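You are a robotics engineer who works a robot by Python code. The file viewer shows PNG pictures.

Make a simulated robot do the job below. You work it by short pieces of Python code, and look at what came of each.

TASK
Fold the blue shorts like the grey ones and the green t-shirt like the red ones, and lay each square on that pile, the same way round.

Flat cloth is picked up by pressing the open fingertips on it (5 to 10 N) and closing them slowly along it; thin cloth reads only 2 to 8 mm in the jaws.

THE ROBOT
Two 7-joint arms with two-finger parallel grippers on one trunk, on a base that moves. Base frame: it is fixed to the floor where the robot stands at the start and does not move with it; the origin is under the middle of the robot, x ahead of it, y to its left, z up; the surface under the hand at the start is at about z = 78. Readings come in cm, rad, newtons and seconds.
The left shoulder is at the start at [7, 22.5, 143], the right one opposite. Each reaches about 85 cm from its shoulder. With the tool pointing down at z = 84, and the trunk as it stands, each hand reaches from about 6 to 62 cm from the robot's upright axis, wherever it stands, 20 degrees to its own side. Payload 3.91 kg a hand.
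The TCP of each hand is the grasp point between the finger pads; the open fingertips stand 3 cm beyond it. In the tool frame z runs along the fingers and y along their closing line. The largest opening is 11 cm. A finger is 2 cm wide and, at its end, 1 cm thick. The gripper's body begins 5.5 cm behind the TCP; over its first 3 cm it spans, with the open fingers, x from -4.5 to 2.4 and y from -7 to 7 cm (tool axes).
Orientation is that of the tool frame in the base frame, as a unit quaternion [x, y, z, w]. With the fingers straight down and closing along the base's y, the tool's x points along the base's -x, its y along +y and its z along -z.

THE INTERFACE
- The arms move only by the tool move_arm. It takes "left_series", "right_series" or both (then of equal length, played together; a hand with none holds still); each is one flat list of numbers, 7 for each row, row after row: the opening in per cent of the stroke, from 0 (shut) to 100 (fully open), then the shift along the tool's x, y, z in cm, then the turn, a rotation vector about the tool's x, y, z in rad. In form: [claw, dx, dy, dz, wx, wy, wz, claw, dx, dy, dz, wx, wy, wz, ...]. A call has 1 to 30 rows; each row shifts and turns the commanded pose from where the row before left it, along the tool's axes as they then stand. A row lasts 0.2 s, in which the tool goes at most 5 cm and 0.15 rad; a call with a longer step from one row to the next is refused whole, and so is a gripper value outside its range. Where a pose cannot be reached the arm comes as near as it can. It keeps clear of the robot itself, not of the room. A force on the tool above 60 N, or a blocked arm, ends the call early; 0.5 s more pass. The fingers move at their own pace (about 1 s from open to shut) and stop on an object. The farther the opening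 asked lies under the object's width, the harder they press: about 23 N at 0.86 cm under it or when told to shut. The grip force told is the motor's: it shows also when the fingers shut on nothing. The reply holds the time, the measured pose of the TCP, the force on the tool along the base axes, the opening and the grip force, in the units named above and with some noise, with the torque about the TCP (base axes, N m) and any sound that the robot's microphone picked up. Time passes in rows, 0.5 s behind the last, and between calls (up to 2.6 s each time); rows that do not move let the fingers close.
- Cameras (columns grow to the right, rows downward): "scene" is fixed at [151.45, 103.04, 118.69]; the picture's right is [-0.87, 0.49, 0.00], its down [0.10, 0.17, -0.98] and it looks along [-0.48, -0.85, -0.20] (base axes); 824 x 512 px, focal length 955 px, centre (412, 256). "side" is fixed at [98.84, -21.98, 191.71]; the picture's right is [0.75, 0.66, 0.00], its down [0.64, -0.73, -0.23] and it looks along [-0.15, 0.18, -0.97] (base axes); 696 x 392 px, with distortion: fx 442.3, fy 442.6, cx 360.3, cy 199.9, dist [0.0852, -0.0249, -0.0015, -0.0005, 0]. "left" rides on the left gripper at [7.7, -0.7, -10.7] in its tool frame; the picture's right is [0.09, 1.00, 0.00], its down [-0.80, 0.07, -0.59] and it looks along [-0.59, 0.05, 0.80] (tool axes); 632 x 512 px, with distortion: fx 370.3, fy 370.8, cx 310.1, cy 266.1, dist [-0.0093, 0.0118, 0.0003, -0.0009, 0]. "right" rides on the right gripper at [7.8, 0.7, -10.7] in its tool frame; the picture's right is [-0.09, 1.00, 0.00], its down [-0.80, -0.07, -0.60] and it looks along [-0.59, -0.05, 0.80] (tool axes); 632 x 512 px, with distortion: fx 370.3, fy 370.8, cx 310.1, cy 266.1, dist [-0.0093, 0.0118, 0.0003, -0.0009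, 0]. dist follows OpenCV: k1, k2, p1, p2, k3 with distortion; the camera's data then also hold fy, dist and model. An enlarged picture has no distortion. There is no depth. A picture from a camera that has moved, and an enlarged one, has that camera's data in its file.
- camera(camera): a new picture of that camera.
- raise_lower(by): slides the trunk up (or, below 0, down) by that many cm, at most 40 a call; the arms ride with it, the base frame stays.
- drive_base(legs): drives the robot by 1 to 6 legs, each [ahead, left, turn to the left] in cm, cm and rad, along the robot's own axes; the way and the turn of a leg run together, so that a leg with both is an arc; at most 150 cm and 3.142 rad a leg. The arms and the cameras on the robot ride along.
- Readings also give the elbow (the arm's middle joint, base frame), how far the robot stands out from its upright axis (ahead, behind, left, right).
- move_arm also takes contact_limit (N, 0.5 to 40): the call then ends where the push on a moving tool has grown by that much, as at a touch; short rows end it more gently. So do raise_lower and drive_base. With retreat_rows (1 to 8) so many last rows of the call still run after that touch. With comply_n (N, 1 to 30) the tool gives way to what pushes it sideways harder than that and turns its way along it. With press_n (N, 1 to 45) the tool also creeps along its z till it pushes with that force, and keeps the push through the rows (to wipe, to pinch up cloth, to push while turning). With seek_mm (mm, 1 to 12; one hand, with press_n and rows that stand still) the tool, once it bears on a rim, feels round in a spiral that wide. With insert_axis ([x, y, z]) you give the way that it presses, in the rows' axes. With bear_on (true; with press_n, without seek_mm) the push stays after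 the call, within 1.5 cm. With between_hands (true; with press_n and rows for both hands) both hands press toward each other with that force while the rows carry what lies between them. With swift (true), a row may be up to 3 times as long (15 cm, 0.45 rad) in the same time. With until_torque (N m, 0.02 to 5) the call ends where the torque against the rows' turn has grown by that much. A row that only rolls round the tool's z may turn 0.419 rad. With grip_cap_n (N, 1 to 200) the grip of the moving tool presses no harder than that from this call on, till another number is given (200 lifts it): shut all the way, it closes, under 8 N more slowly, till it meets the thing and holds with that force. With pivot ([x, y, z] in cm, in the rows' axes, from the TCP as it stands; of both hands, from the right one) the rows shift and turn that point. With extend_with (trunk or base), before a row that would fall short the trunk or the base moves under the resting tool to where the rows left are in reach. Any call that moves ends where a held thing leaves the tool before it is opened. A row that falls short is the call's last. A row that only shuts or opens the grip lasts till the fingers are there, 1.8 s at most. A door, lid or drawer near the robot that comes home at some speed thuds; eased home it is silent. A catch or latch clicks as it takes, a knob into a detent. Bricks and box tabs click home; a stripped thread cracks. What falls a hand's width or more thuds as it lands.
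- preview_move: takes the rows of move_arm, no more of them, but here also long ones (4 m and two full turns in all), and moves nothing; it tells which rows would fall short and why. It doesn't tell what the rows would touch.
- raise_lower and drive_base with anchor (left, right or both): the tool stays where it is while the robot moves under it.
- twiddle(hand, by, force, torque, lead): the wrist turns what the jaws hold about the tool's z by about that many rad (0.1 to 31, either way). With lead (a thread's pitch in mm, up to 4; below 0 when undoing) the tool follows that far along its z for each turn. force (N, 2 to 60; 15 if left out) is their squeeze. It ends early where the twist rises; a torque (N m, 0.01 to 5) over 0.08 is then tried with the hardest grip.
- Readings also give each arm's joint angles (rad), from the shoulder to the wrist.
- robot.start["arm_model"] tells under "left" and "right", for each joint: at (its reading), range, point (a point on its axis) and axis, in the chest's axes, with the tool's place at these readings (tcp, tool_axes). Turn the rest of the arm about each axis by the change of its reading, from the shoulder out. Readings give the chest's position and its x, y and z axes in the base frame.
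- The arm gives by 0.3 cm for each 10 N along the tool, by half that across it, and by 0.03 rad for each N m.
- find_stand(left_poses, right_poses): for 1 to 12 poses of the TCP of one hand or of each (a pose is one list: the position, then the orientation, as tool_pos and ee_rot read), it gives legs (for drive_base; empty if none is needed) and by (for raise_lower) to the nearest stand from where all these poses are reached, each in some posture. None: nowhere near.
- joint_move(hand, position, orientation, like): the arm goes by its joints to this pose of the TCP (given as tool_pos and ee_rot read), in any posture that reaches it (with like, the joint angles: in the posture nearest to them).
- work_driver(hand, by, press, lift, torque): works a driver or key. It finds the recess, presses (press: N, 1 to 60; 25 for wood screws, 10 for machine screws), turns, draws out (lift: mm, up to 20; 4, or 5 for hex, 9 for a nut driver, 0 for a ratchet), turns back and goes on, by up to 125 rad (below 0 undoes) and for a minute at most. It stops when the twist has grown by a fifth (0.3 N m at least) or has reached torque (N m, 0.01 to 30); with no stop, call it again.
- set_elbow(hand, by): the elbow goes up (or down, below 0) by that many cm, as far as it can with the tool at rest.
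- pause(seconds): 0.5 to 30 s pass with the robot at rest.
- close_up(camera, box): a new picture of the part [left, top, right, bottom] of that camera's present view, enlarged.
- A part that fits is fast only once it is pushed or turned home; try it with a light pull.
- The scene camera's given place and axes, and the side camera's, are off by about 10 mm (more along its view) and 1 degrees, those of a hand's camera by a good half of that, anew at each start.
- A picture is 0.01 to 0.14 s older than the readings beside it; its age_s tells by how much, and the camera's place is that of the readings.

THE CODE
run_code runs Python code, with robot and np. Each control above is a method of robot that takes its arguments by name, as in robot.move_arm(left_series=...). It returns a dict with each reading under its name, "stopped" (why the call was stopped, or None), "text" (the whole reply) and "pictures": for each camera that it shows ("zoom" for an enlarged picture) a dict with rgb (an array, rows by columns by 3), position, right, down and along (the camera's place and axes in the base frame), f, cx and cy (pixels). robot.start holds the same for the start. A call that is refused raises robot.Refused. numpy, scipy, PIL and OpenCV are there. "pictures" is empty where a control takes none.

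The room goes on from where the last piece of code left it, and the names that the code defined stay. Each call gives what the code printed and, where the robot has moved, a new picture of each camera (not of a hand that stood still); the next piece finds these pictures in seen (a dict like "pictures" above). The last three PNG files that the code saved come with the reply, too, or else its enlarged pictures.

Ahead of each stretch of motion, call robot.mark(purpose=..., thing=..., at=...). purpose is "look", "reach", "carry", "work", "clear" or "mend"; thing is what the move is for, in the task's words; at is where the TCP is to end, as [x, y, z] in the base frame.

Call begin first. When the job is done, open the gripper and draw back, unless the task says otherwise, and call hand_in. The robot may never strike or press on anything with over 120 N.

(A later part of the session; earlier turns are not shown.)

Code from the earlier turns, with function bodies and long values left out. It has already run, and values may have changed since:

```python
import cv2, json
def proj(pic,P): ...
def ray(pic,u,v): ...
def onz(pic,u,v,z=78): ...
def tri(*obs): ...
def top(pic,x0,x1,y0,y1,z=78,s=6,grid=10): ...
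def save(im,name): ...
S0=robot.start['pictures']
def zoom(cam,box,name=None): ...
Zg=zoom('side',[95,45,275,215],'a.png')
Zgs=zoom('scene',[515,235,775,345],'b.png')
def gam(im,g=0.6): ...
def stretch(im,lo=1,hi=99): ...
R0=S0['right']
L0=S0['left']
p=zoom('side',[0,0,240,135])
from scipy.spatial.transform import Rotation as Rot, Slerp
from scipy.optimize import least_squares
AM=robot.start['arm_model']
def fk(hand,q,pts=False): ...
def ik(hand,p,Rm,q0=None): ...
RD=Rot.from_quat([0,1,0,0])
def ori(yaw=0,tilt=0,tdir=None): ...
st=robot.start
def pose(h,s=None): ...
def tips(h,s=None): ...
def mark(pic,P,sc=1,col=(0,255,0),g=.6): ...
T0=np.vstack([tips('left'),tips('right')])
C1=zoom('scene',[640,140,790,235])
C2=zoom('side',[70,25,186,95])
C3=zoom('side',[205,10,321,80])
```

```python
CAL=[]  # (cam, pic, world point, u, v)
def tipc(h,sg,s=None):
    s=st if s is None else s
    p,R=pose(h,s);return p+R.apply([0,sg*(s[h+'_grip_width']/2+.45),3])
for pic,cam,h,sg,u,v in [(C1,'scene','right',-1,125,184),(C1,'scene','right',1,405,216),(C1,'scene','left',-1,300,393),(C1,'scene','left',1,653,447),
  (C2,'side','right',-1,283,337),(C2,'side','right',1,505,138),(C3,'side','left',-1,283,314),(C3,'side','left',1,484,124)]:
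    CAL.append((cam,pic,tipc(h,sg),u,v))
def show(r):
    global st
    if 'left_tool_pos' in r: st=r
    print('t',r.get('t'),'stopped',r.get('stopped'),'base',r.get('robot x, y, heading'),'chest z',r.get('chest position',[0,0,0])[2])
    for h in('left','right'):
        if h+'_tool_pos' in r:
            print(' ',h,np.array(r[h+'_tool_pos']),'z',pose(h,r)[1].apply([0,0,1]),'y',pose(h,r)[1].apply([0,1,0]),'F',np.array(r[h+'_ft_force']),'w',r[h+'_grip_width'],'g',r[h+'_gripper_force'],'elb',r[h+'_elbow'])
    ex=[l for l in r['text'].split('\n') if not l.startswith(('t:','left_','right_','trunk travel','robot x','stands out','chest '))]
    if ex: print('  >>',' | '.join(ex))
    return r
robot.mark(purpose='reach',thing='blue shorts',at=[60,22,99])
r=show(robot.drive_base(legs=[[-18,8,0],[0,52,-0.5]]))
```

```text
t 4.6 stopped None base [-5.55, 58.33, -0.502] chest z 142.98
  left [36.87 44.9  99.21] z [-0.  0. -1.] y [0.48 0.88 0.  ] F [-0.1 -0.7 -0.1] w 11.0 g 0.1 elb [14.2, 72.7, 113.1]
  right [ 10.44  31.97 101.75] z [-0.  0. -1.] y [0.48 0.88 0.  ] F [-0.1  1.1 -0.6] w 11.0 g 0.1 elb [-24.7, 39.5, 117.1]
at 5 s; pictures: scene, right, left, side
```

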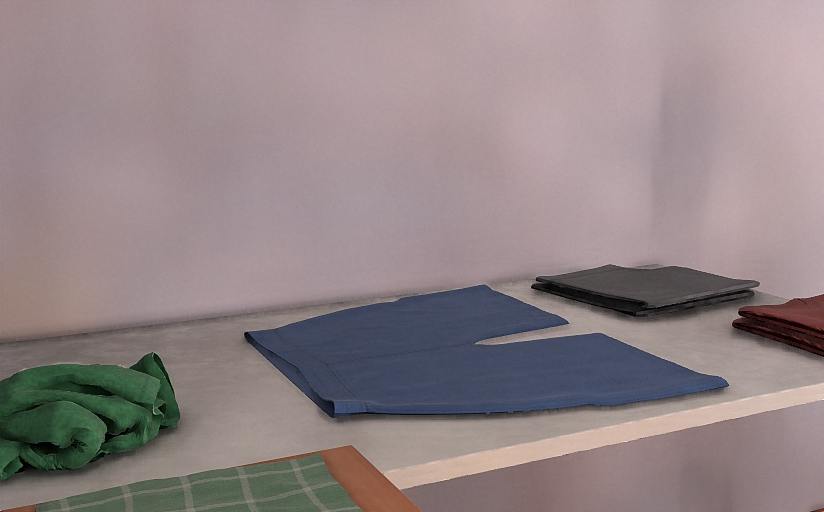

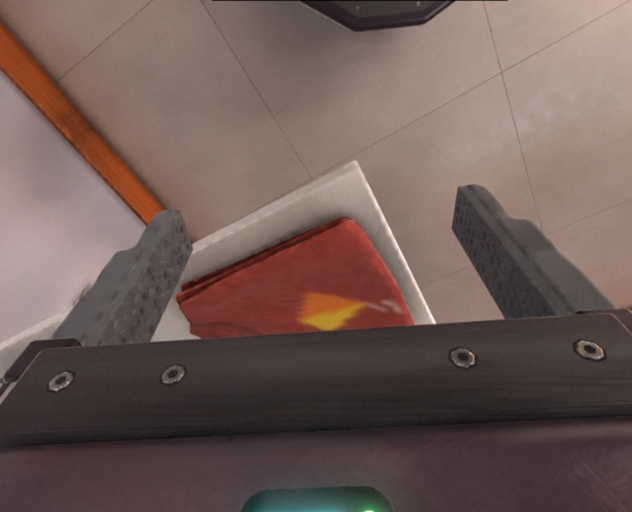

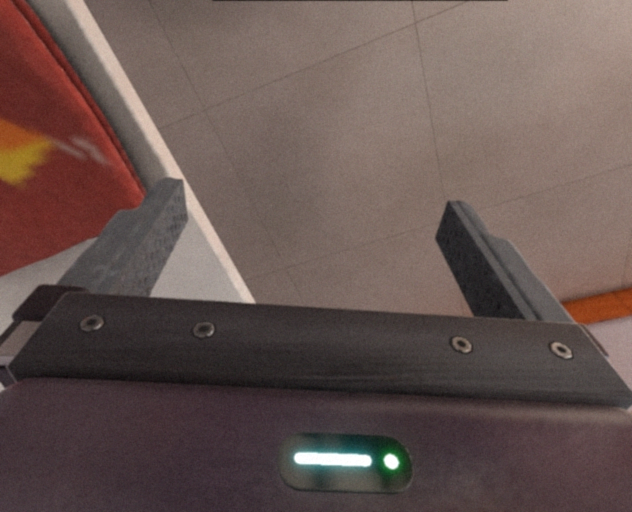

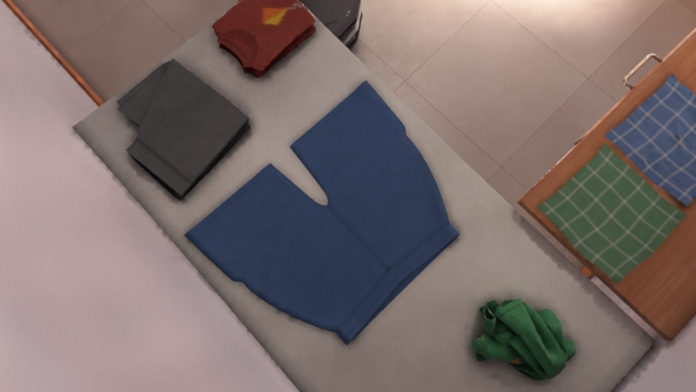

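```python
S1=dict(seen)
Zr=zoom('side',[200,0,330,85]);save(cv2.resize(gam(Zr['rgb'],.7),None,fx=1.6,fy=1.6,interpolation=cv2.INTER_CUBIC),'a.png')
ZrR=zoom('right',[165,150,450,345]);ZrL=zoom('left',[0,0,260,310])
save(np.hstack([gam(ZrR['rgb']),gam(ZrL['rgb'])]) if ZrR['rgb'].shape[0]==ZrL['rgb'].shape[0] else gam(ZrR['rgb']),'b.png')
save(np.hstack([gam(top(p,12,45,0,36,z=83,s=13,grid=5)) for p in (Zr,S1['right'],S1['left'])]),'c.png')
```

```text
at 5 s; pictures: a.png, b.png, c.png
```

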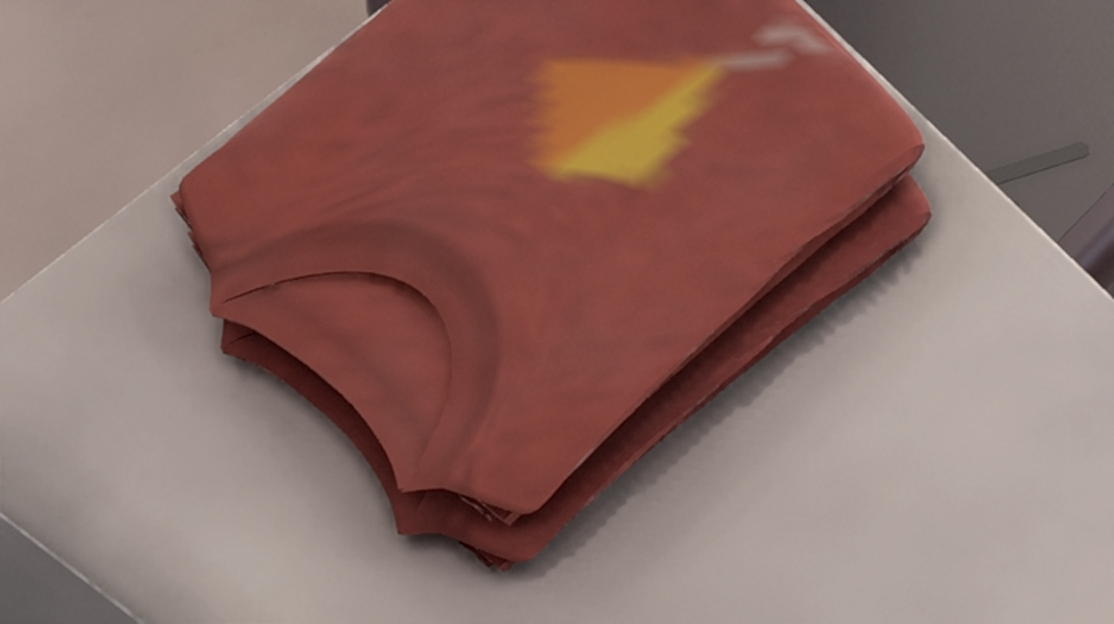

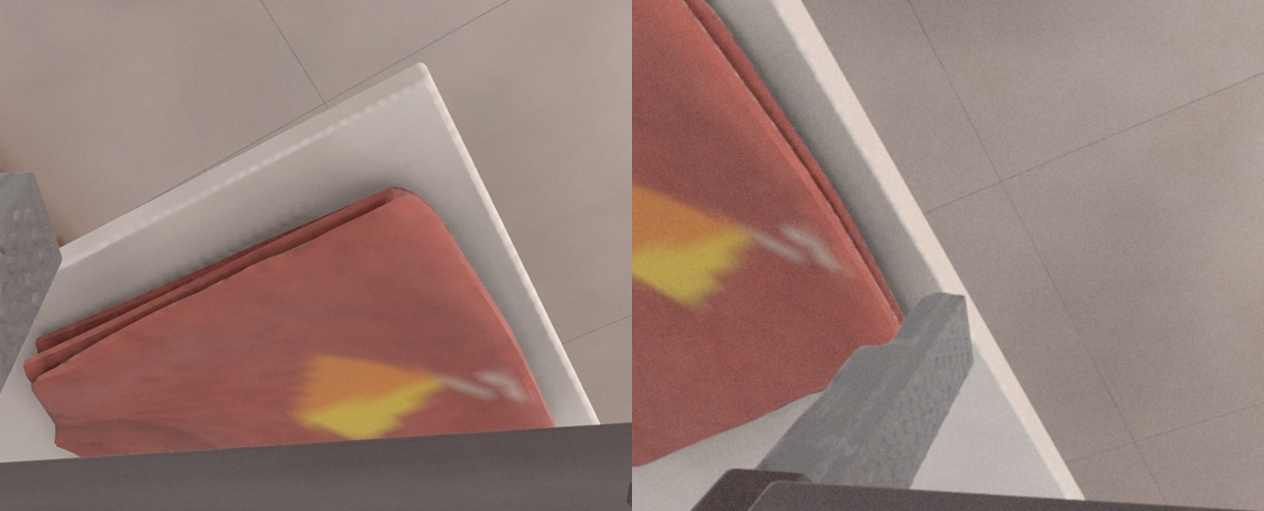

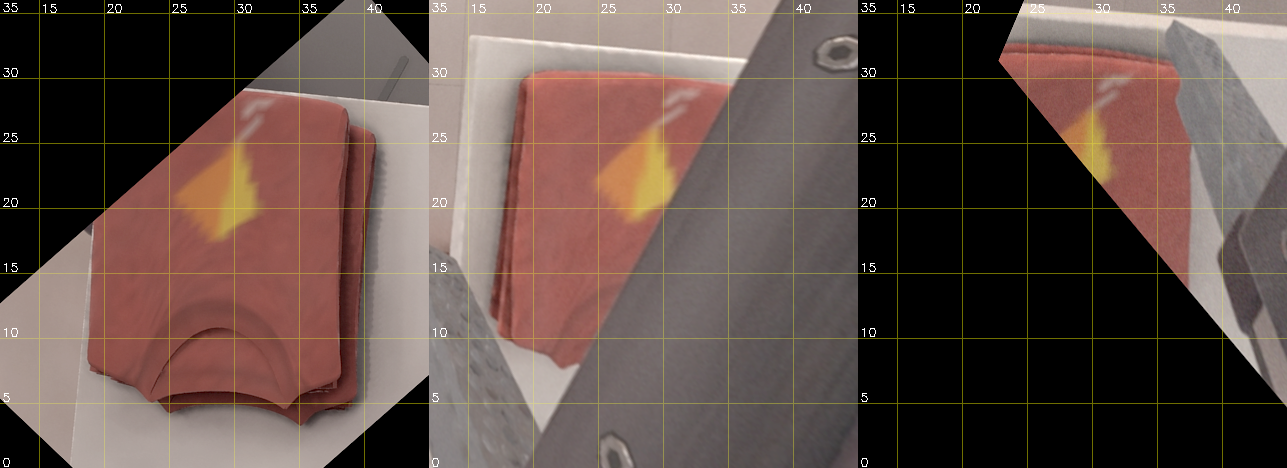

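```python
CORR={c:np.zeros(6) for c in('scene','side','left','right')}
def fix(pic,cam,c=None):
    c=CORR[cam] if c is None else c
    M=np.array([pic['right'],pic['down'],pic['along']]).T
    U,_,Vt=np.linalg.svd(M);M=U@Vt
    M2=M@Rot.from_rotvec(np.radians(c[3:])).as_matrix()
    q=dict(pic);q['position']=np.array(pic['position'])+M@c[:3];q['right'],q['down'],q['along']=M2.T
    return q
for h,pic,obs in [('left',L0,[((1,-1),183,180),((-1,-1),187,219),((1,1),447,202),((-1,1),436,237)]),('right',R0,[((1,-1),181,210),((-1,-1),192,247),((1,1),459,187),((-1,1),452,228)])]:
    p,R=pose(h,robot.start)
    for (sx,sy),u,v in obs: CAL.append((h,pic,p+R.apply([sx*.95,sy*5.5,2.95]),u,v))
sd,sc=S0['side'],S0['scene']
TR={'A':[('side',Zg,333,347),('scene',Zgs,68,216),('right',R0,191,306)],
'B':[('side',Zg,489,170),('scene',Zgs,420,300),('right',R0,429,280),('left',L0,136,121)],
'C':[('side',Zg,216,243),('scene',Zgs,303,176),('right',R0,126,142)],
'D':[('side',Zg,322,36),('scene',Zgs,774,232)],
'hLo':[('side',sd,367,80),('scene',sc,729,385),('left',L0,445,278)],
'hLi':[('side',sd,290,147),('scene',sc,602,334),('left',L0,188,239)],
'hRi':[('side',sd,272,163),('scene',sc,569,323)],
'hRo':[('side',sd,185,236),('scene',sc,485,285)],
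'wR':[('side',sd,347,344),('scene',sc,245,334)],
'wL':[('side',sd,459,235),('scene',sc,335,412)],
'cr':[('side',sd,327,205),('scene',sc,475,343)],
'cab':[('side',sd,518,203),('scene',sc,352,446)],
'kite':[('side',Zr,727/1.6,63/1.6),('right',ZrR,443,380),('left',ZrL,752-632,232)],
'kiteL':[('side',Zr,540/1.6,62/1.6),('right',ZrR,312,357)],
'col':[('side',Zr,213/1.6,313/1.6),('right',ZrR,55,444)],
'tc':[('side',Zg,99,192),('scene',Zgs,452,174)],
}
ZP={'hLo':78.4,'hLi':78.3,'hRi':78.3,'hRo':78.4,'cr':78.3,'tc':78}
def bundle():
    cams=list(CORR);names=list(TR)
    x0=np.r_[np.concatenate([CORR[c] for c in cams]),np.concatenate([tri(*[(fix(p,c),u,v) for c,p,u,v in TR[n]])[0] for n in names])]
    def err(c,cc,p,P,u,v,sg):
        q=fix(p,c,cc[c]);d=(P-q['position'])@q['along']
        return (proj(q,P)[0]-[u,v])*d/p['f']/sg
    def f(x):
        cc={c:x[6*i:6*i+6] for i,c in enumerate(cams)};X=x[24:].reshape(-1,3);r=[]
        for c in cams: r+=list(cc[c]/(np.array([1,1,1.5,1,1,1.])*(.6 if c in('left','right') else 1)))
        for c,p,P,u,v in CAL: r+=list(err(c,cc,p,P,u,v,.12 if c in('left','right') else .2))
        for n,P in zip(names,X):
            for c,p,u,v in TR[n]: r+=list(err(c,cc,p,P,u,v,.3))
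            if n in ZP: r.append((P[2]-ZP[n])/.5)
        return np.array(r)
    s=least_squares(f,x0,loss='soft_l1')
    for i,c in enumerate(cams): CORR[c]=s.x[6*i:6*i+6];print(c,CORR[c])
    print('rms',np.sqrt(np.mean(s.fun**2)),np.abs(s.fun).max())
    return dict(zip(names,s.x[24:].reshape(-1,3)))
PT=bundle()
for n in PT: print(n,PT[n])
sdf=fix(sd,'side');scf=fix(sc,'scene')
for u,v in [(385,472),(600,427),(823,381)]: print(onz(scf,u,v))
for u,v in [(330,30),(400,97),(500,195),(560,250),(655,342),(73,127),(190,265),(298,390)]: print(onz(sdf,u,v))
print(onz(fix(ZrR,'right'),424,70),onz(fix(ZrR,'right'),595,420),onz(fix(L0,'left'),586,72),onz(fix(L0,'left'),500,232))
```

```text
scene [0.32 0.74 0.28 0.28 0.85 0.73]
side [-0.26 -0.47  0.3  -0.33  0.22 -0.14]
left [-0.32  0.54 -0.31 -0.01  0.09  0.09]
right [-0.19  0.09  0.47  0.26 -0.41 -0.08]
rms 0.4421723034047768 2.358887686630428
A [ 46.55 -31.58  80.47]
B [44.97 -4.96 80.87]
C [ 27.85 -32.05  80.48]
D [17.73 -6.11 80.71]
hLo [59.91 24.94 78.62]
hLi [57.08 -2.88 78.27]
hRi [56.85 -9.6  78.36]
hRo [ 53.74 -37.92  78.5 ]
wR [102.49 -30.55  78.45]
wL [106.2    8.18  78.99]
cr [75.5  -8.34 78.33]
cab [111.93  23.77  81.54]
kite [30.3  25.62 81.43]
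kiteL [25.18 20.91 81.79]
col [23.04  5.44 81.01]
tc [ 11.02 -37.09  77.89]
[108.27  23.85  78.  ]
[81.77 25.85 78.  ]
[46.94 28.68 78.  ]
[41.6  30.16 78.  ]
[69.88 27.82 78.  ]
[107.64  23.85  78.  ]
[127.56  22.29  78.  ]
[156.57  18.95  78.  ]
[ 11.05 -36.97  78.  ]
[ 60.09 -42.37  78.  ]
[100.51 -45.75  78.  ]
[17.23 32.2  78.  ] [40.88 30.   78.  ] [39.11 29.8  78.  ] [53.89 28.79 78.  ]
at 5 s; pictures: none, as the robot has not moved
```

```python
TA=np.radians(-5.4);U=np.array([np.cos(TA),np.sin(TA),0]);V=np.array([-np.sin(TA),np.cos(TA),0]);Z=np.array([0,0,1.]);YAW=-95.4
def edge_d(p): return (np.r_[p[:2],0]-[41,30,0])@V
def leg_to(x,y,h,frm=None):
    x0,y0,h0=st['robot x, y, heading'] if frm is None else frm
    d=np.array([x-x0,y-y0]);c,s=np.cos(h0),np.sin(h0);d=np.array([c*d[0]+s*d[1],-s*d[0]+c*d[1]]);t=h-h0
    if abs(t)<1e-4: return [float(d[0]),float(d[1]),0.]
    M=np.array([[np.sin(t),-(1-np.cos(t))],[1-np.cos(t),np.sin(t)]])/t
    a=np.linalg.solve(M,d);return [float(a[0]),float(a[1]),float(t)]
def leg_path(leg,frm=None,n=10):
    x,y,h=st['robot x, y, heading'] if frm is None else frm;out=[]
    for i in range(n*20):
        k=1/(n*20);hm=h+leg[2]*k/2;x+=k*(leg[0]*np.cos(hm)-leg[1]*np.sin(hm));y+=k*(leg[0]*np.sin(hm)+leg[1]*np.cos(hm));h+=leg[2]*k
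        if i%20==19: out.append((x,y,h,edge_d(np.array([x,y]))))
    return np.array(out)
print('column silhouettes',onz(scf,823,470,45),onz(scf,823,470,40),onz(sdf,538/2.9,107/2.9),onz(sdf,452/2.9,180/2.9))
lg=leg_to(77,36.4,-1.403);print(lg);print(leg_path(lg))
def to_chest(p,Rw,base,zc):
    x,y,h=base;Rb=Rot.from_euler('z',h)
    return Rb.inv().apply(np.array(p)-[x,y,zc]),(Rb.inv()*Rw).as_matrix()
def chk(h,p,Rw,base,zc,q0=None):
    q,e=ik(h,*to_chest(p,Rw,base,zc),q0=q0)
    el=Rot.from_euler('z',base[2]).apply(fk(h,q,True)[2][3])+[base[0],base[1],zc]
    return round(e,1),q,el
B=(77,36.4,-1.403)
for zc in (120,124,128,134):
    print(zc)
    print(chk('right',[62,23.4,81],ori(YAW,0),B,zc));print(chk('left',[103,7,81],ori(YAW,0),B,zc))
    print(chk('right',[56.4,-36.8,81.5],ori(YAW,15),B,zc));print(chk('left',[99.6,-29,81.5],ori(YAW,15),B,zc))
    print(chk('right',[74.5,-34.5,81],ori(YAW,20),B,zc));print(chk('left',[77,-10.5,81],ori(YAW,0),B,zc))
```

```text
column silhouettes [ 4.19 -0.45 45.  ] [-5.88 -7.55 40.  ] [13.17  1.26 78.  ] [12.81 -9.57 78.  ]
[67.99672279260211, 56.44560384488929, -0.901]
[[ 3.19 59.61 -0.59 25.92]
 [12.01 60.11 -0.68 27.24]
 [20.84 59.8  -0.77 27.77]
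 [29.61 58.7  -0.86 27.5 ]
 [38.24 56.82 -0.95 26.44]
 [46.66 54.17 -1.04 24.6 ]
 [54.82 50.77 -1.13 21.98]
 [62.64 46.66 -1.22 18.62]
 [70.05 41.85 -1.31 14.53]
 [77.   36.4  -1.4   9.76]]
120
(np.float64(2.7), array([ 0.22,  0.94, -1.92,  2.49,  1.45, -1.53,  0.59]), array([ 33.68,  18.73, 101.26]))
(np.float64(0.0), array([-0.35,  0.03, -0.07,  2.22,  0.02, -1.88, -0.2 ]), array([99.76, 41.8 , 91.13]))
(np.float64(0.0), array([ 0.74,  0.15,  0.07,  0.88, -0.15, -1.37,  0.27]), array([55.14,  4.04, 99.55]))
(np.float64(0.0), array([ 0.73, -0.11, -0.11,  0.91, -0.11, -1.38,  0.  ]), array([100.46,  11.91,  99.14]))
(np.float64(0.0), array([ 0.73, -0.03, -0.29,  0.91,  0.01, -1.32,  0.52]), array([60.97,  5.13, 99.01]))
(np.float64(0.0), array([ 0.35, -0.25, -0.63,  1.37,  0.07, -1.8 ,  0.34]), array([93.79, 20.76, 93.62]))
124
(np.float64(0.0), array([-0.86,  0.86, -0.8 ,  2.49,  0.81, -1.29,  0.56]), array([ 32.1 ,  36.96, 109.43]))
(np.float64(0.0), array([-0.38,  0.02, -0.06,  2.13, -0.02, -1.76, -0.18]), array([99.26, 42.57, 95.37]))
(np.float64(0.0), array([ 0.75,  0.15,  0.05,  0.76, -0.14, -1.26,  0.27]), array([ 55.07,   3.83, 103.79]))
(np.float64(0.0), array([ 0.74, -0.1 , -0.13,  0.79, -0.12, -1.27,  0.02]), array([100.67,  11.75, 103.32]))
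(np.float64(0.0), array([ 0.74, -0.04, -0.3 ,  0.78,  0.02, -1.2 ,  0.52]), array([ 61.39,   5.02, 103.22]))
(np.float64(0.0), array([ 0.33, -0.25, -0.63,  1.29,  0.08, -1.7 ,  0.33]), array([93.88, 21.24, 97.37]))
128
(np.float64(0.0), array([-1.  ,  0.68, -0.55,  2.37,  0.44, -1.21,  0.69]), array([ 34.99,  41.97, 113.6 ]))
(np.float64(0.0), array([-0.39,  0.01, -0.04,  2.03, -0.07, -1.64, -0.15]), array([99.06, 42.83, 99.46]))
(np.float64(0.0), array([ 0.8 ,  0.15,  0.02,  0.57, -0.12, -1.11,  0.26]), array([ 55.27,   2.94, 108.79]))
(np.float64(0.0), array([ 0.78, -0.1 , -0.14,  0.61, -0.11, -1.13,  0.02]), array([100.78,  10.93, 108.22]))
(np.float64(0.0), array([ 0.78, -0.06, -0.3 ,  0.59,  0.02, -1.06,  0.53]), array([ 62.22,   4.31, 108.21]))
(np.float64(0.0), array([ 0.33, -0.25, -0.63,  1.18,  0.08, -1.59,  0.33]), array([ 93.75,  21.38, 101.33]))
134
(np.float64(0.0), array([-0.96,  0.53, -0.47,  2.17,  0.25, -1.11,  0.72]), array([ 38.33,  43.87, 117.51]))
(np.float64(0.0), array([-0.37,  0.03, -0.04,  1.85, -0.14, -1.48, -0.08]), array([ 99.64,  42.45, 105.32]))
(np.float64(1.0), array([ 0.96,  0.13,  0.05,  0.12, -0.  , -0.8 ,  0.13]), array([ 56.36,   0.22, 118.62]))
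(np.float64(0.7), array([ 0.96, -0.14, -0.07,  0.12, -0.  , -0.81, -0.11]), array([100.22,   7.74, 118.59]))
(np.float64(1.0), array([ 0.94, -0.12, -0.32,  0.12, -0.  , -0.74,  0.58]), array([ 64.46,   1.93, 118.18]))
(np.float64(0.0), array([ 0.35, -0.27, -0.61,  0.97,  0.08, -1.41,  0.32]), array([ 93.16,  20.77, 107.78]))
at 5 s; pictures: none, as the robot has not moved
```

```python
r=show(robot.drive_base(legs=[lg]))
print(r['stands out'])
```

```text
t 9.4 stopped None base [76.98, 36.64, -1.394] chest z 142.99
  left [92.8  -4.35 99.25] z [ 0.  0. -1.] y [0.98 0.17 0.  ] F [-1.5  0.2 -0.5] w 11.0 g 0.1 elb [100.3, 30.6, 113.1]
  right [ 66.17   8.16 101.79] z [ 0.  0. -1.] y [0.98 0.17 0.  ] F [-0.3 -0.7 -2.6] w 11.0 g 0.0 elb [50.0, 40.2, 117.1]
  >> cut short: leg 1
[48.0, 26.0, 28.0, 32.0]
at 9 s; pictures: scene, right, left, side
```

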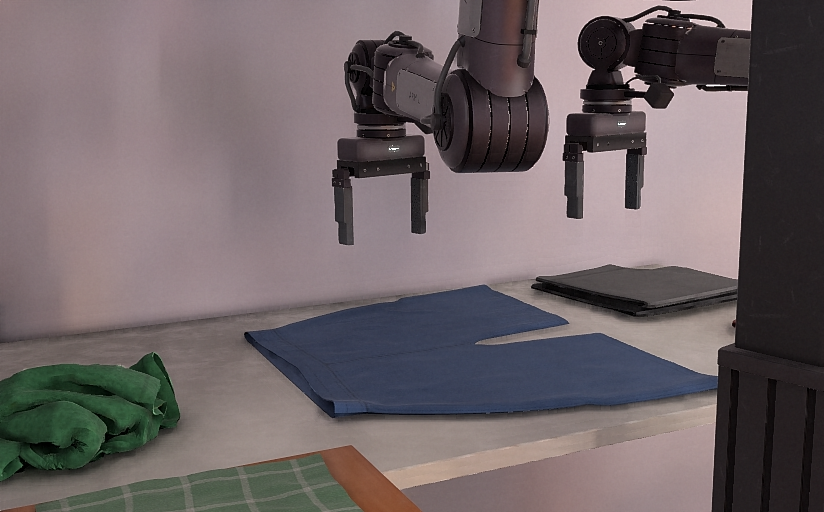

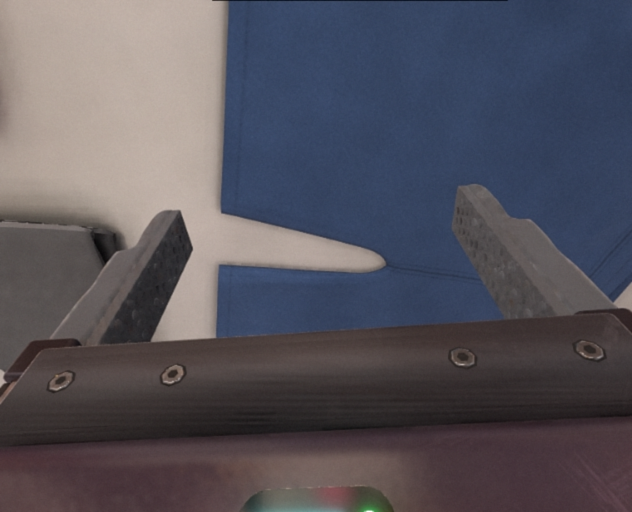

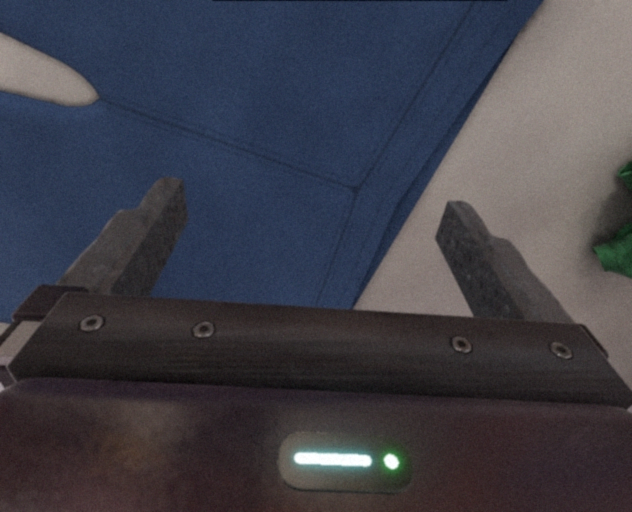

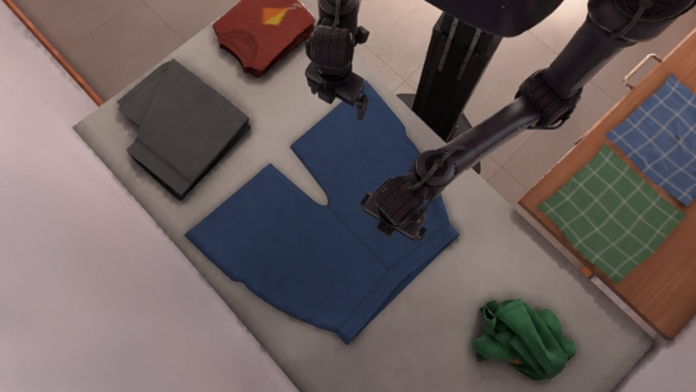

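```python
print(r['text'])
S2=dict(seen);st2=st
T=np.array([tipc(h,s) for h in('left','right') for s in(-1,1)])
C4=zoom('scene',[315,165,455,252]);C5=zoom('scene',[535,145,675,232])
save(np.vstack([mark(fix(C4,'scene'),T),mark(fix(C5,'scene'),T)]),'a.png')
C6=zoom('side',[290,40,520,170]);save(mark(fix(C6,'side'),T,sc=1.5,g=.5),'b.png')
save(np.hstack([gam(top(fix(S2[c],c),45,115,-30,30,z=78.4,s=7)) for c in('side','right','left')]),'c.png')
```

```text
t: 9.4
left_tool_pos: [92.8, -4.35, 99.25]
left_ee_rot: [0.643, 0.766, 0.001, 0.0]
left_ft_force: [-1.5, 0.2, -0.5]
left_moment: [-0.04, -0.14, 0.04]
left_grip_width: 11.0
left_gripper_force: 0.1
left_joint angles: [0.047, 0.005, -0.405, 1.73, 0.113, -1.773, 0.293]
left_elbow: [100.3, 30.6, 113.1]
right_tool_pos: [66.17, 8.16, 101.79]
right_ee_rot: [0.643, 0.766, 0.001, 0.0]
right_ft_force: [-0.3, -0.7, -2.6]
right_moment: [0.03, 0.04, 0.02]
right_grip_width: 11.0
right_gripper_force: 0.0
right_joint angles: [-0.588, 0.131, -0.236, 2.33, -0.148, -1.731, 0.414]
right_elbow: [50.0, 40.2, 117.1]
trunk travel left (down, up): [-92.5, 1.5]
robot x, y, heading: [76.98, 36.64, -1.394]
stands out: [48.0, 26.0, 28.0, 32.0]
chest position: [76.82, 36.73, 142.99]
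chest axes: [[0.1741, -0.9847, -0.0009], [0.9847, 0.1741, 0.0011], [-0.0009, -0.0011, 1.0]]
cut short: leg 1
at 9 s; pictures: a.png, b.png, c.png
```

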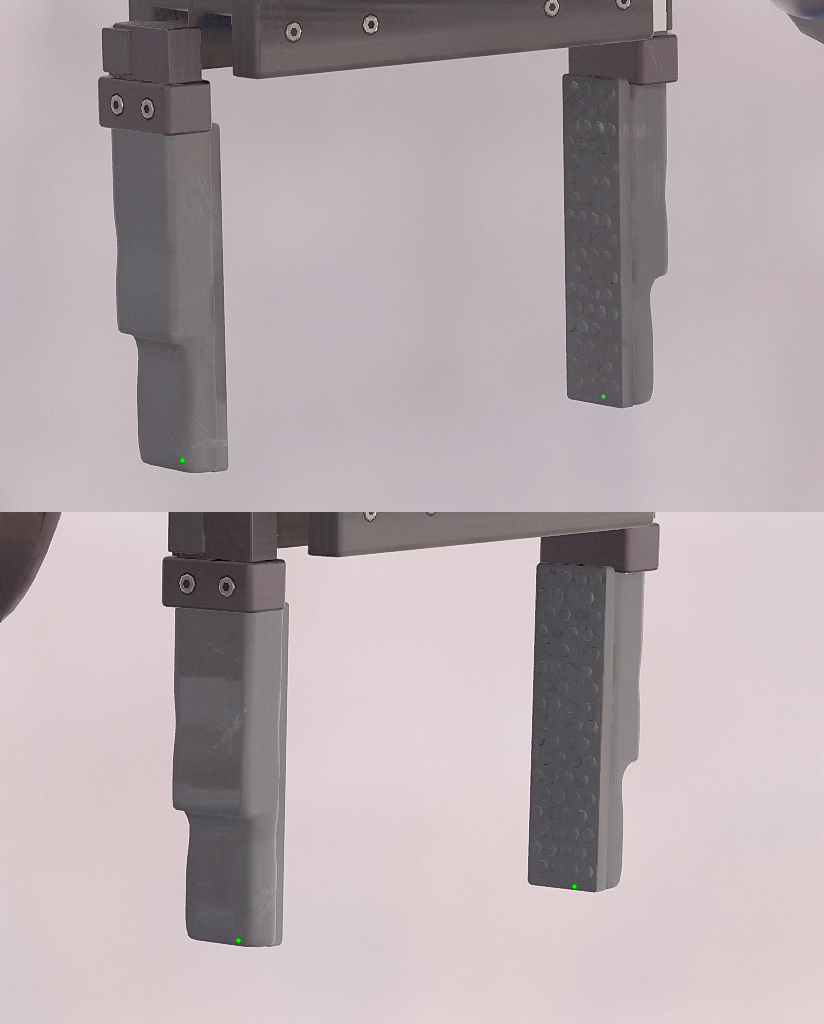

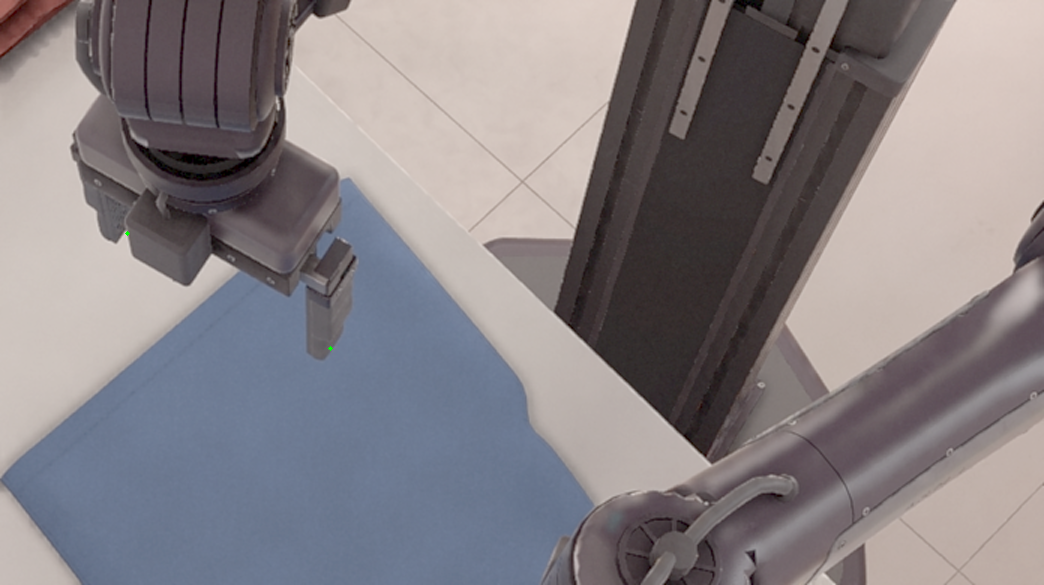

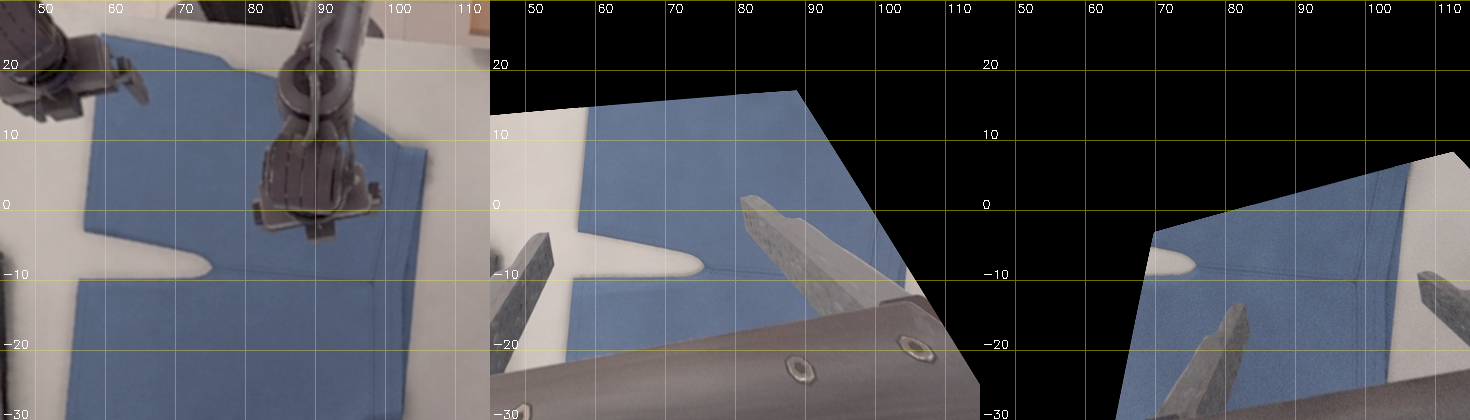

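```python
for pic,cam,h,sg,u,v in [(C4,'scene','left',1,184,466),(C4,'scene','left',-1,610,402),(C5,'scene','right',1,236,941-512),(C5,'scene','right',-1,575,887-512),(C6,'side','right',1,322/1.5,350/1.5)]:
    CAL.append((cam,pic,tipc(h,sg,st2),u,v))
TR['hLi'].append(('right',S2['right'],221,212));TR['hRi'].append(('right',S2['right'],218,265))
TR['cr']+= [('right',S2['right'],386,264),('left',S2['left'],100,96)]
PT=bundle()
for n in PT: print(n,PT[n])
sdf=fix(sd,'side');scf=fix(sc,'scene')
o1,d1=ray(scf,717,400);o2,d2=ray(fix(C6,'side'),735/1.5,370/1.5)
t=np.linalg.solve(np.array([d1[:2],-d2[:2]]).T,o2[:2]-o1[:2]);pc=o1+d1*t[0];print('column corner',pc,edge_d(pc))
ims=[]
for box in([345,65,425,145],[410,185,490,265],[170,205,250,285],[300,295,380,375]):
    p=zoom('side',box);c=onz(sdf,(box[0]+box[2])/2,(box[1]+box[3])/2)
    ims.append(gam(top(fix(p,'side'),round(c[0])-11,round(c[0])+11,round(c[1])-11,round(c[1])+11,z=78.5,s=22,grid=2)))
save(np.vstack([np.hstack(ims[:2]),np.hstack(ims[2:])]),'a.png')
p=zoom('scene',[230,315,400,425]);save(gam(p['rgb']),'b.png')
```

```text
scene [ 0.39  0.62 -0.09  0.26  0.77  0.86]
side [ 0.15 -0.69 -0.04 -0.46  0.11 -0.26]
left [-0.28  0.51 -0.34 -0.19 -0.02 -0.04]
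right [-0.18  0.11  0.46  0.32 -0.46 -0.04]
rms 0.47241601111116566 3.0125478130886614
A [ 46.62 -31.66  80.41]
B [45.01 -4.99 80.84]
C [ 27.85 -32.16  80.41]
D [17.7  -6.18 80.62]
hLo [59.99 24.99 78.6 ]
hLi [57.34 -2.98 78.29]
hRi [56.92 -9.66 78.4 ]
hRo [ 53.89 -37.99  78.52]
wR [102.77 -30.46  78.62]
wL [106.42   8.34  79.13]
cr [75.76 -8.17 78.3 ]
cab [112.13  23.95  81.68]
kite [30.32 25.59 81.45]
kiteL [25.17 20.91 81.75]
col [23.02  5.41 80.95]
tc [ 10.99 -37.28  77.82]
column corner [82.68 43.11 86.61] 16.972425839558365
at 9 s; pictures: a.png, b.png
```

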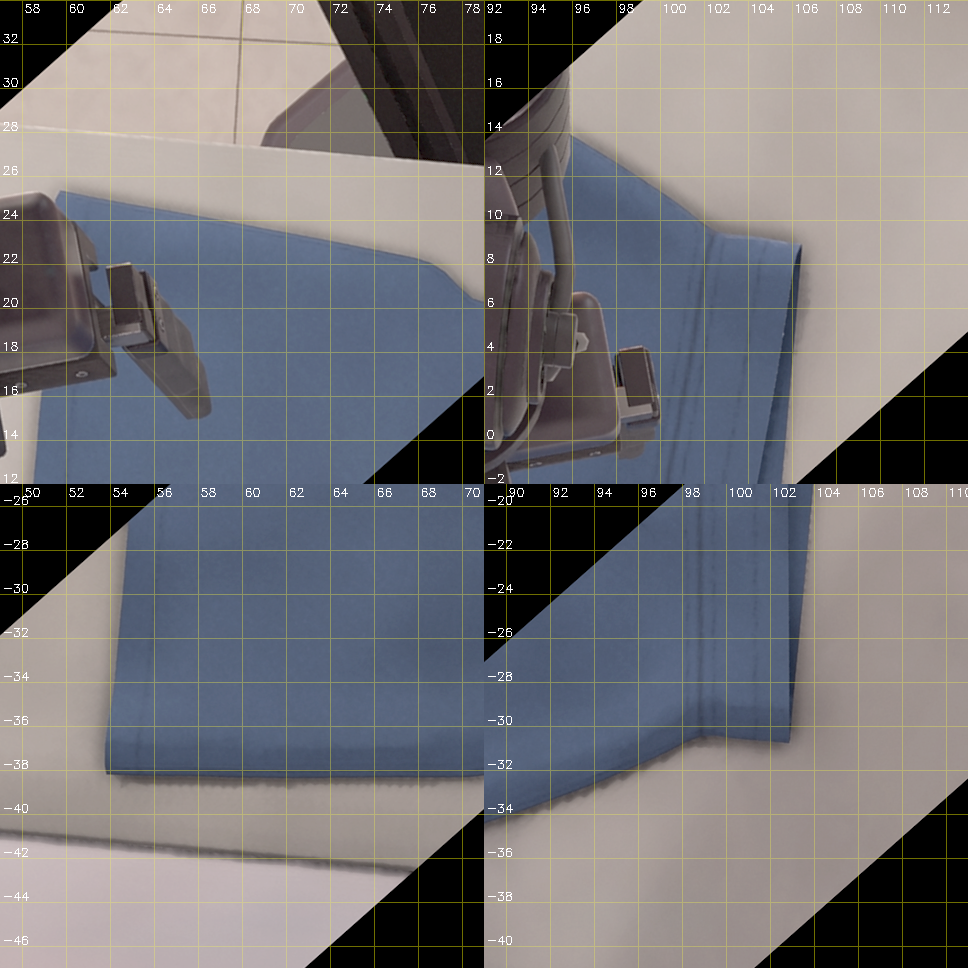

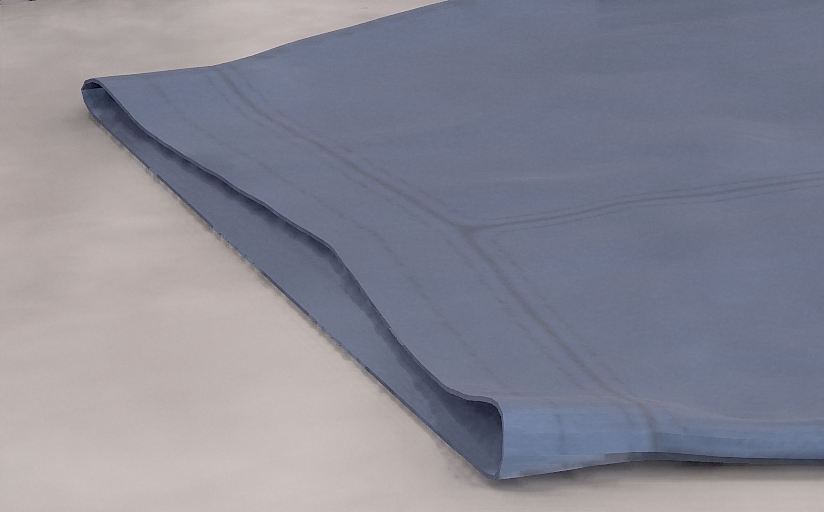

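```python
from scipy.interpolate import CubicSpline, PchipInterpolator
def curve(h,wps,n=None,start=None):
    """wps: list of (pos,Rot,claw%) -> dense samples through them"""
    p0,R0_=pose(h) if start is None else start
    P=np.array([p0]+[np.array(w[0],float) for w in wps]);Rs=[R0_]+[w[1] for w in wps];C=np.array([CLAW[h]]+[w[2] for w in wps],float)
    return P,Rs,C
CLAW={'left':100.,'right':100.}
def plan(left=None,right=None,v=3.5,w=.12,ease=True,n=None,smooth=True):
    cs={h:curve(h,x) for h,x in(('left',left),('right',right)) if x is not None}
    K=len(next(iter(cs.values()))[0]);assert all(len(c[0])==K for c in cs.values())
    seg=np.zeros(K-1)
    for P,Rs,C in cs.values():
        for i in range(K-1): seg[i]=max(seg[i],np.linalg.norm(P[i+1]-P[i])/v,(Rs[i].inv()*Rs[i+1]).magnitude()/w,1e-3)
    s=np.r_[0,np.cumsum(seg)]
    N=int(np.ceil(s[-1]*1.05))+(1 if ease else 0) if n is None else n
    while True:
        sp=np.ones(N)
        if ease and N>3: sp[0]=.55;sp[-1]=.45
        tt=np.minimum(np.cumsum(sp)/sp.sum()*s[-1],s[-1]);out={};ok=True;tr={}
        for h,(P,Rs,C) in cs.items():
            pp=(PchipInterpolator(s,P)(tt) if smooth and K>2 else np.array([np.interp(tt,s,P[:,k]) for k in range(3)]).T)
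            rr=Slerp(s,Rot.concatenate(Rs))(tt);cc=np.interp(tt,s,C)
            rows=[];p,R=P[0],Rs[0]
            for i in range(N):
                d=R.inv().apply(pp[i]-p);a=(R.inv()*rr[i]).as_rotvec()
                if np.linalg.norm(d)>4.95 or np.linalg.norm(a)>.148: ok=False
                rows.append([cc[i],*d,*a]);p,R=pp[i],rr[i]
            out[h]=np.array(rows);tr[h]=(pp,rr)
        if ok: return out
        N+=1
def ser(rows): return {h+'_series':[float(x) for x in np.array(r).ravel()] for h,r in rows.items()}
def prev(rows):
    N=len(next(iter(rows.values())))
    r=robot.preview_move(**ser({h:x[:30] for h,x in rows.items()}));print('rows',N,'|',r['text'].replace('\n',' | '));return r
def run(rows,quiet=False,**kw):
    global st
    N=len(next(iter(rows.values())))
    for i in range(0,N,30):
        r=robot.move_arm(**ser({h:x[i:i+30] for h,x in rows.items()}),**kw);st=r
        for h,x in rows.items(): CLAW[h]=float(x[i:i+30][-1][0])
        if r['stopped']: break
    if not quiet or r['stopped']: show(r)
    return r
def cl(w): return w/11*100
gR=np.array([62.7,23.5,0]);gL=np.array([103.0,7.7,0])
oR=ori(-100.5);oL=ori(YAW)
rows=plan(left=[(gL+Z*98.5,oL,cl(4))],right=[(gR+Z*98.5,oR,cl(4))],v=3)
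prev(rows)
```

```text
rows 7 | left hand would fall short: row 5, 6, 7 (row 5: the arm would meet the robot's body; short by 2.6 cm and 0.052 rad; another posture of the arm reaches the last pose; with extend_with the robot looks for a place from which the rows are in reach)
at 9 s; pictures: scene, side
```

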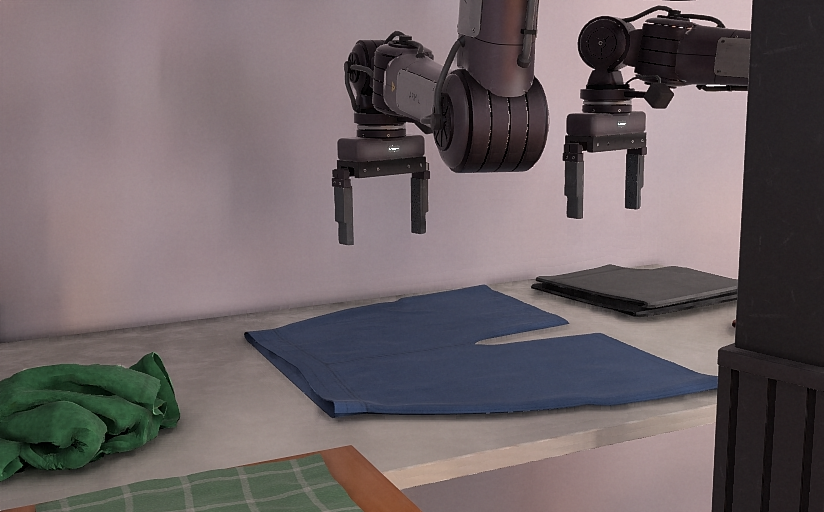

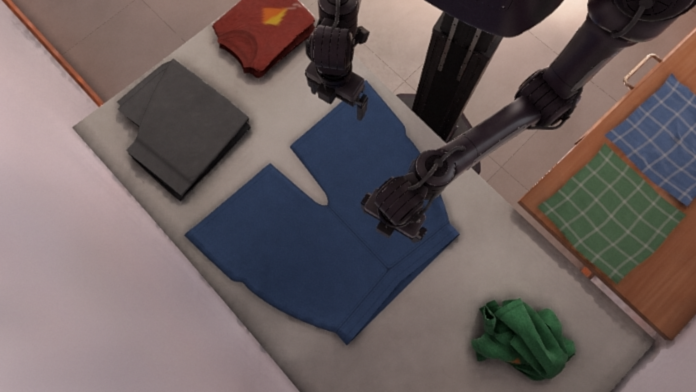

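```python
for v in(2,1):
    rows=plan(left=[(gL+Z*98.5,oL,cl(4))],right=[(gR+Z*98.5,oR,cl(4))],v=v);prev(rows)
rows=plan(left=[([104,-2,99],ori(-88),cl(8)),(gL+Z*98.5,oL,cl(4))],v=3);prev(rows)
rows=plan(left=[(gL+Z*95,oL,cl(4))],right=[(gR+Z*95,oR,cl(4))],v=3);prev(rows)
```

```text
rows 10 | left hand would fall short: row 6, 7, 8, 9 (row 6: the arm would meet the robot's body; short by 1.7 cm and 0.035 rad; another posture of the arm reaches the last pose; with extend_with the robot looks for a place from which the rows are in reach)
rows 18 | left hand would fall short: row 11, 12, 13, 14, 15, 16, 17 (row 11: the arm would meet the robot's body; short by 0.8 cm and 0.017 rad; another posture of the arm reaches the last pose; with extend_with the robot looks for a place from which the rows are in reach)
rows 9 | left hand would fall short: row 4, 5, 6, 7, 8, 9 (row 4: the arm would meet the robot's body; short by 1.9 cm and 0.035 rad; another posture of the arm reaches the last pose; with extend_with the robot looks for a place from which the rows are in reach)
rows 7 | every row is in reach
at 9 s; pictures: scene, side
```

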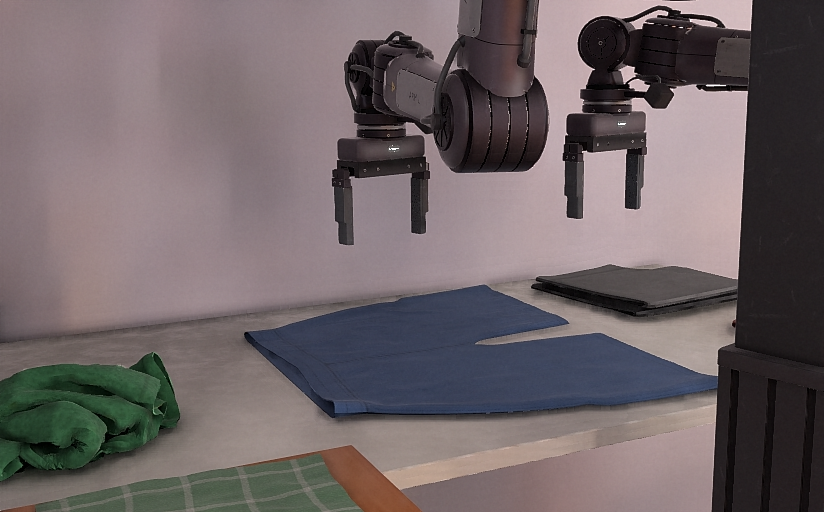

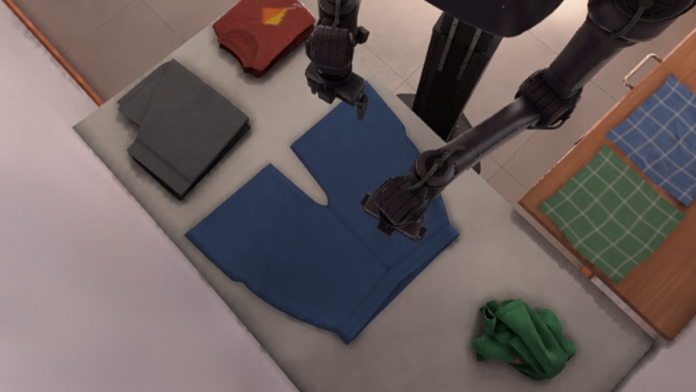

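```python
def mirror(p,a,b):
    p,a,b=[np.r_[np.array(x,float)[:2],0] for x in(p,a,b)];d=(b-a)/np.linalg.norm(b-a);q=a+d*((p-a)@d);return 2*q-p
axA=np.array([56.8,-6.35]);axB=np.array([104.55,-10.95])
eR=mirror(gR,axA,axB);eL=mirror(gL,axA,axB);print(eR,eL,mirror([59.7,25.3],axA,axB),mirror([106.3,8.8],axA,axB))
def arcpt(g,e,s,z0=81.3,k=.97,p=1.35):
    r=np.linalg.norm(e-g)/2;return g+(e-g)*s+Z*(z0+k*r*(1-abs(2*s-1)**p))
def foldw(g,e,ss,o0,o1,dz=0,c=0,**kw):
    sl=Slerp([0,1],Rot.concatenate([o0,o1]))
    return [(arcpt(g,e,s,**kw)+Z*dz,sl(np.clip((s-.35)/.55,0,1)),c) for s in ss]
ss=[.06,.15,.3,.42,.5,.58,.7,.82,.92,.97]
oR1=ori(-90.5,15);oL1=ori(YAW,12)
def rawrows(h,wps):
    p,R=pose(h);rows=[]
    for q,Q,c in wps:
        rows.append([c,*R.inv().apply(np.array(q)-p),*(R.inv()*Q).as_rotvec()]);p,R=np.array(q),Q
    return np.array(rows)
def pv(left=None,right=None): return prev({h:rawrows(h,x) for h,x in(('left',left),('right',right)) if x is not None})
for dz in(11,13,14.5):
    pv([(gL+Z*(83.3+dz),oL,36),(gL+Z*(81.3+dz),oL,36)]+foldw(gL,eL,ss,oL,oL1,dz),[(gR+Z*(83.3+dz),oR,36),(gR+Z*(81.3+dz),oR,36)]+foldw(gR,eR,ss,oR,oR1,dz))
```

```text
[ 56.89 -36.78   0.  ] [ 99.47 -28.96   0.  ] [ 53.6  -37.97   0.  ] [102.5  -30.67   0.  ]
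rows 12 | left hand would fall short: row 4, 5, 6, 7, 8, 9, 10 (row 4: the arm would meet the robot's body; short by 2.4 cm and 0.0 rad; another posture of the arm reaches the last pose; with extend_with the robot looks for a place from which the rows are in reach) | right hand would fall short: row 4, 5, 6, 7, 8, 9, 10, 11, 12 (row 4: the arm would meet the robot's body; short by 0.5 cm and 0.0 rad; another posture of the arm reaches the last pose; with extend_with the robot looks for a place from which the rows are in reach)
rows 12 | left hand would fall short: row 4, 5, 6, 7, 8, 9, 10, 11 (row 4: the arm would meet the robot's body; short by 4.8 cm and 0.0 rad; another posture of the arm reaches the last pose; with extend_with the robot looks for a place from which the rows are in reach) | right hand would fall short: row 4, 5, 6, 7, 8, 9, 10, 11, 12 (row 4: the arm would meet the robot's body; short by 3.7 cm and 0.0 rad; another posture of the arm reaches the last pose; with extend_with the robot looks for a place from which the rows are in reach)
rows 12 | left hand would fall short: row 1, 3, 4, 5, 6, 7, 8, 9, 10, 11 (row 1: the arm would meet the robot's body; short by 5.8 cm and 0.105 rad; another posture of the arm reaches the last pose; with extend_with the robot looks for a place from which the rows are in reach) | right hand would fall short: row 4, 5, 6, 7, 8, 9, 10, 11, 12 (row 4: the arm would meet the robot's body; short by 5.9 cm and 0.0 rad; another posture of the arm reaches the last pose; with extend_with the robot looks for a place from which the rows are in reach)
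at 9 s; pictures: scene, side
```

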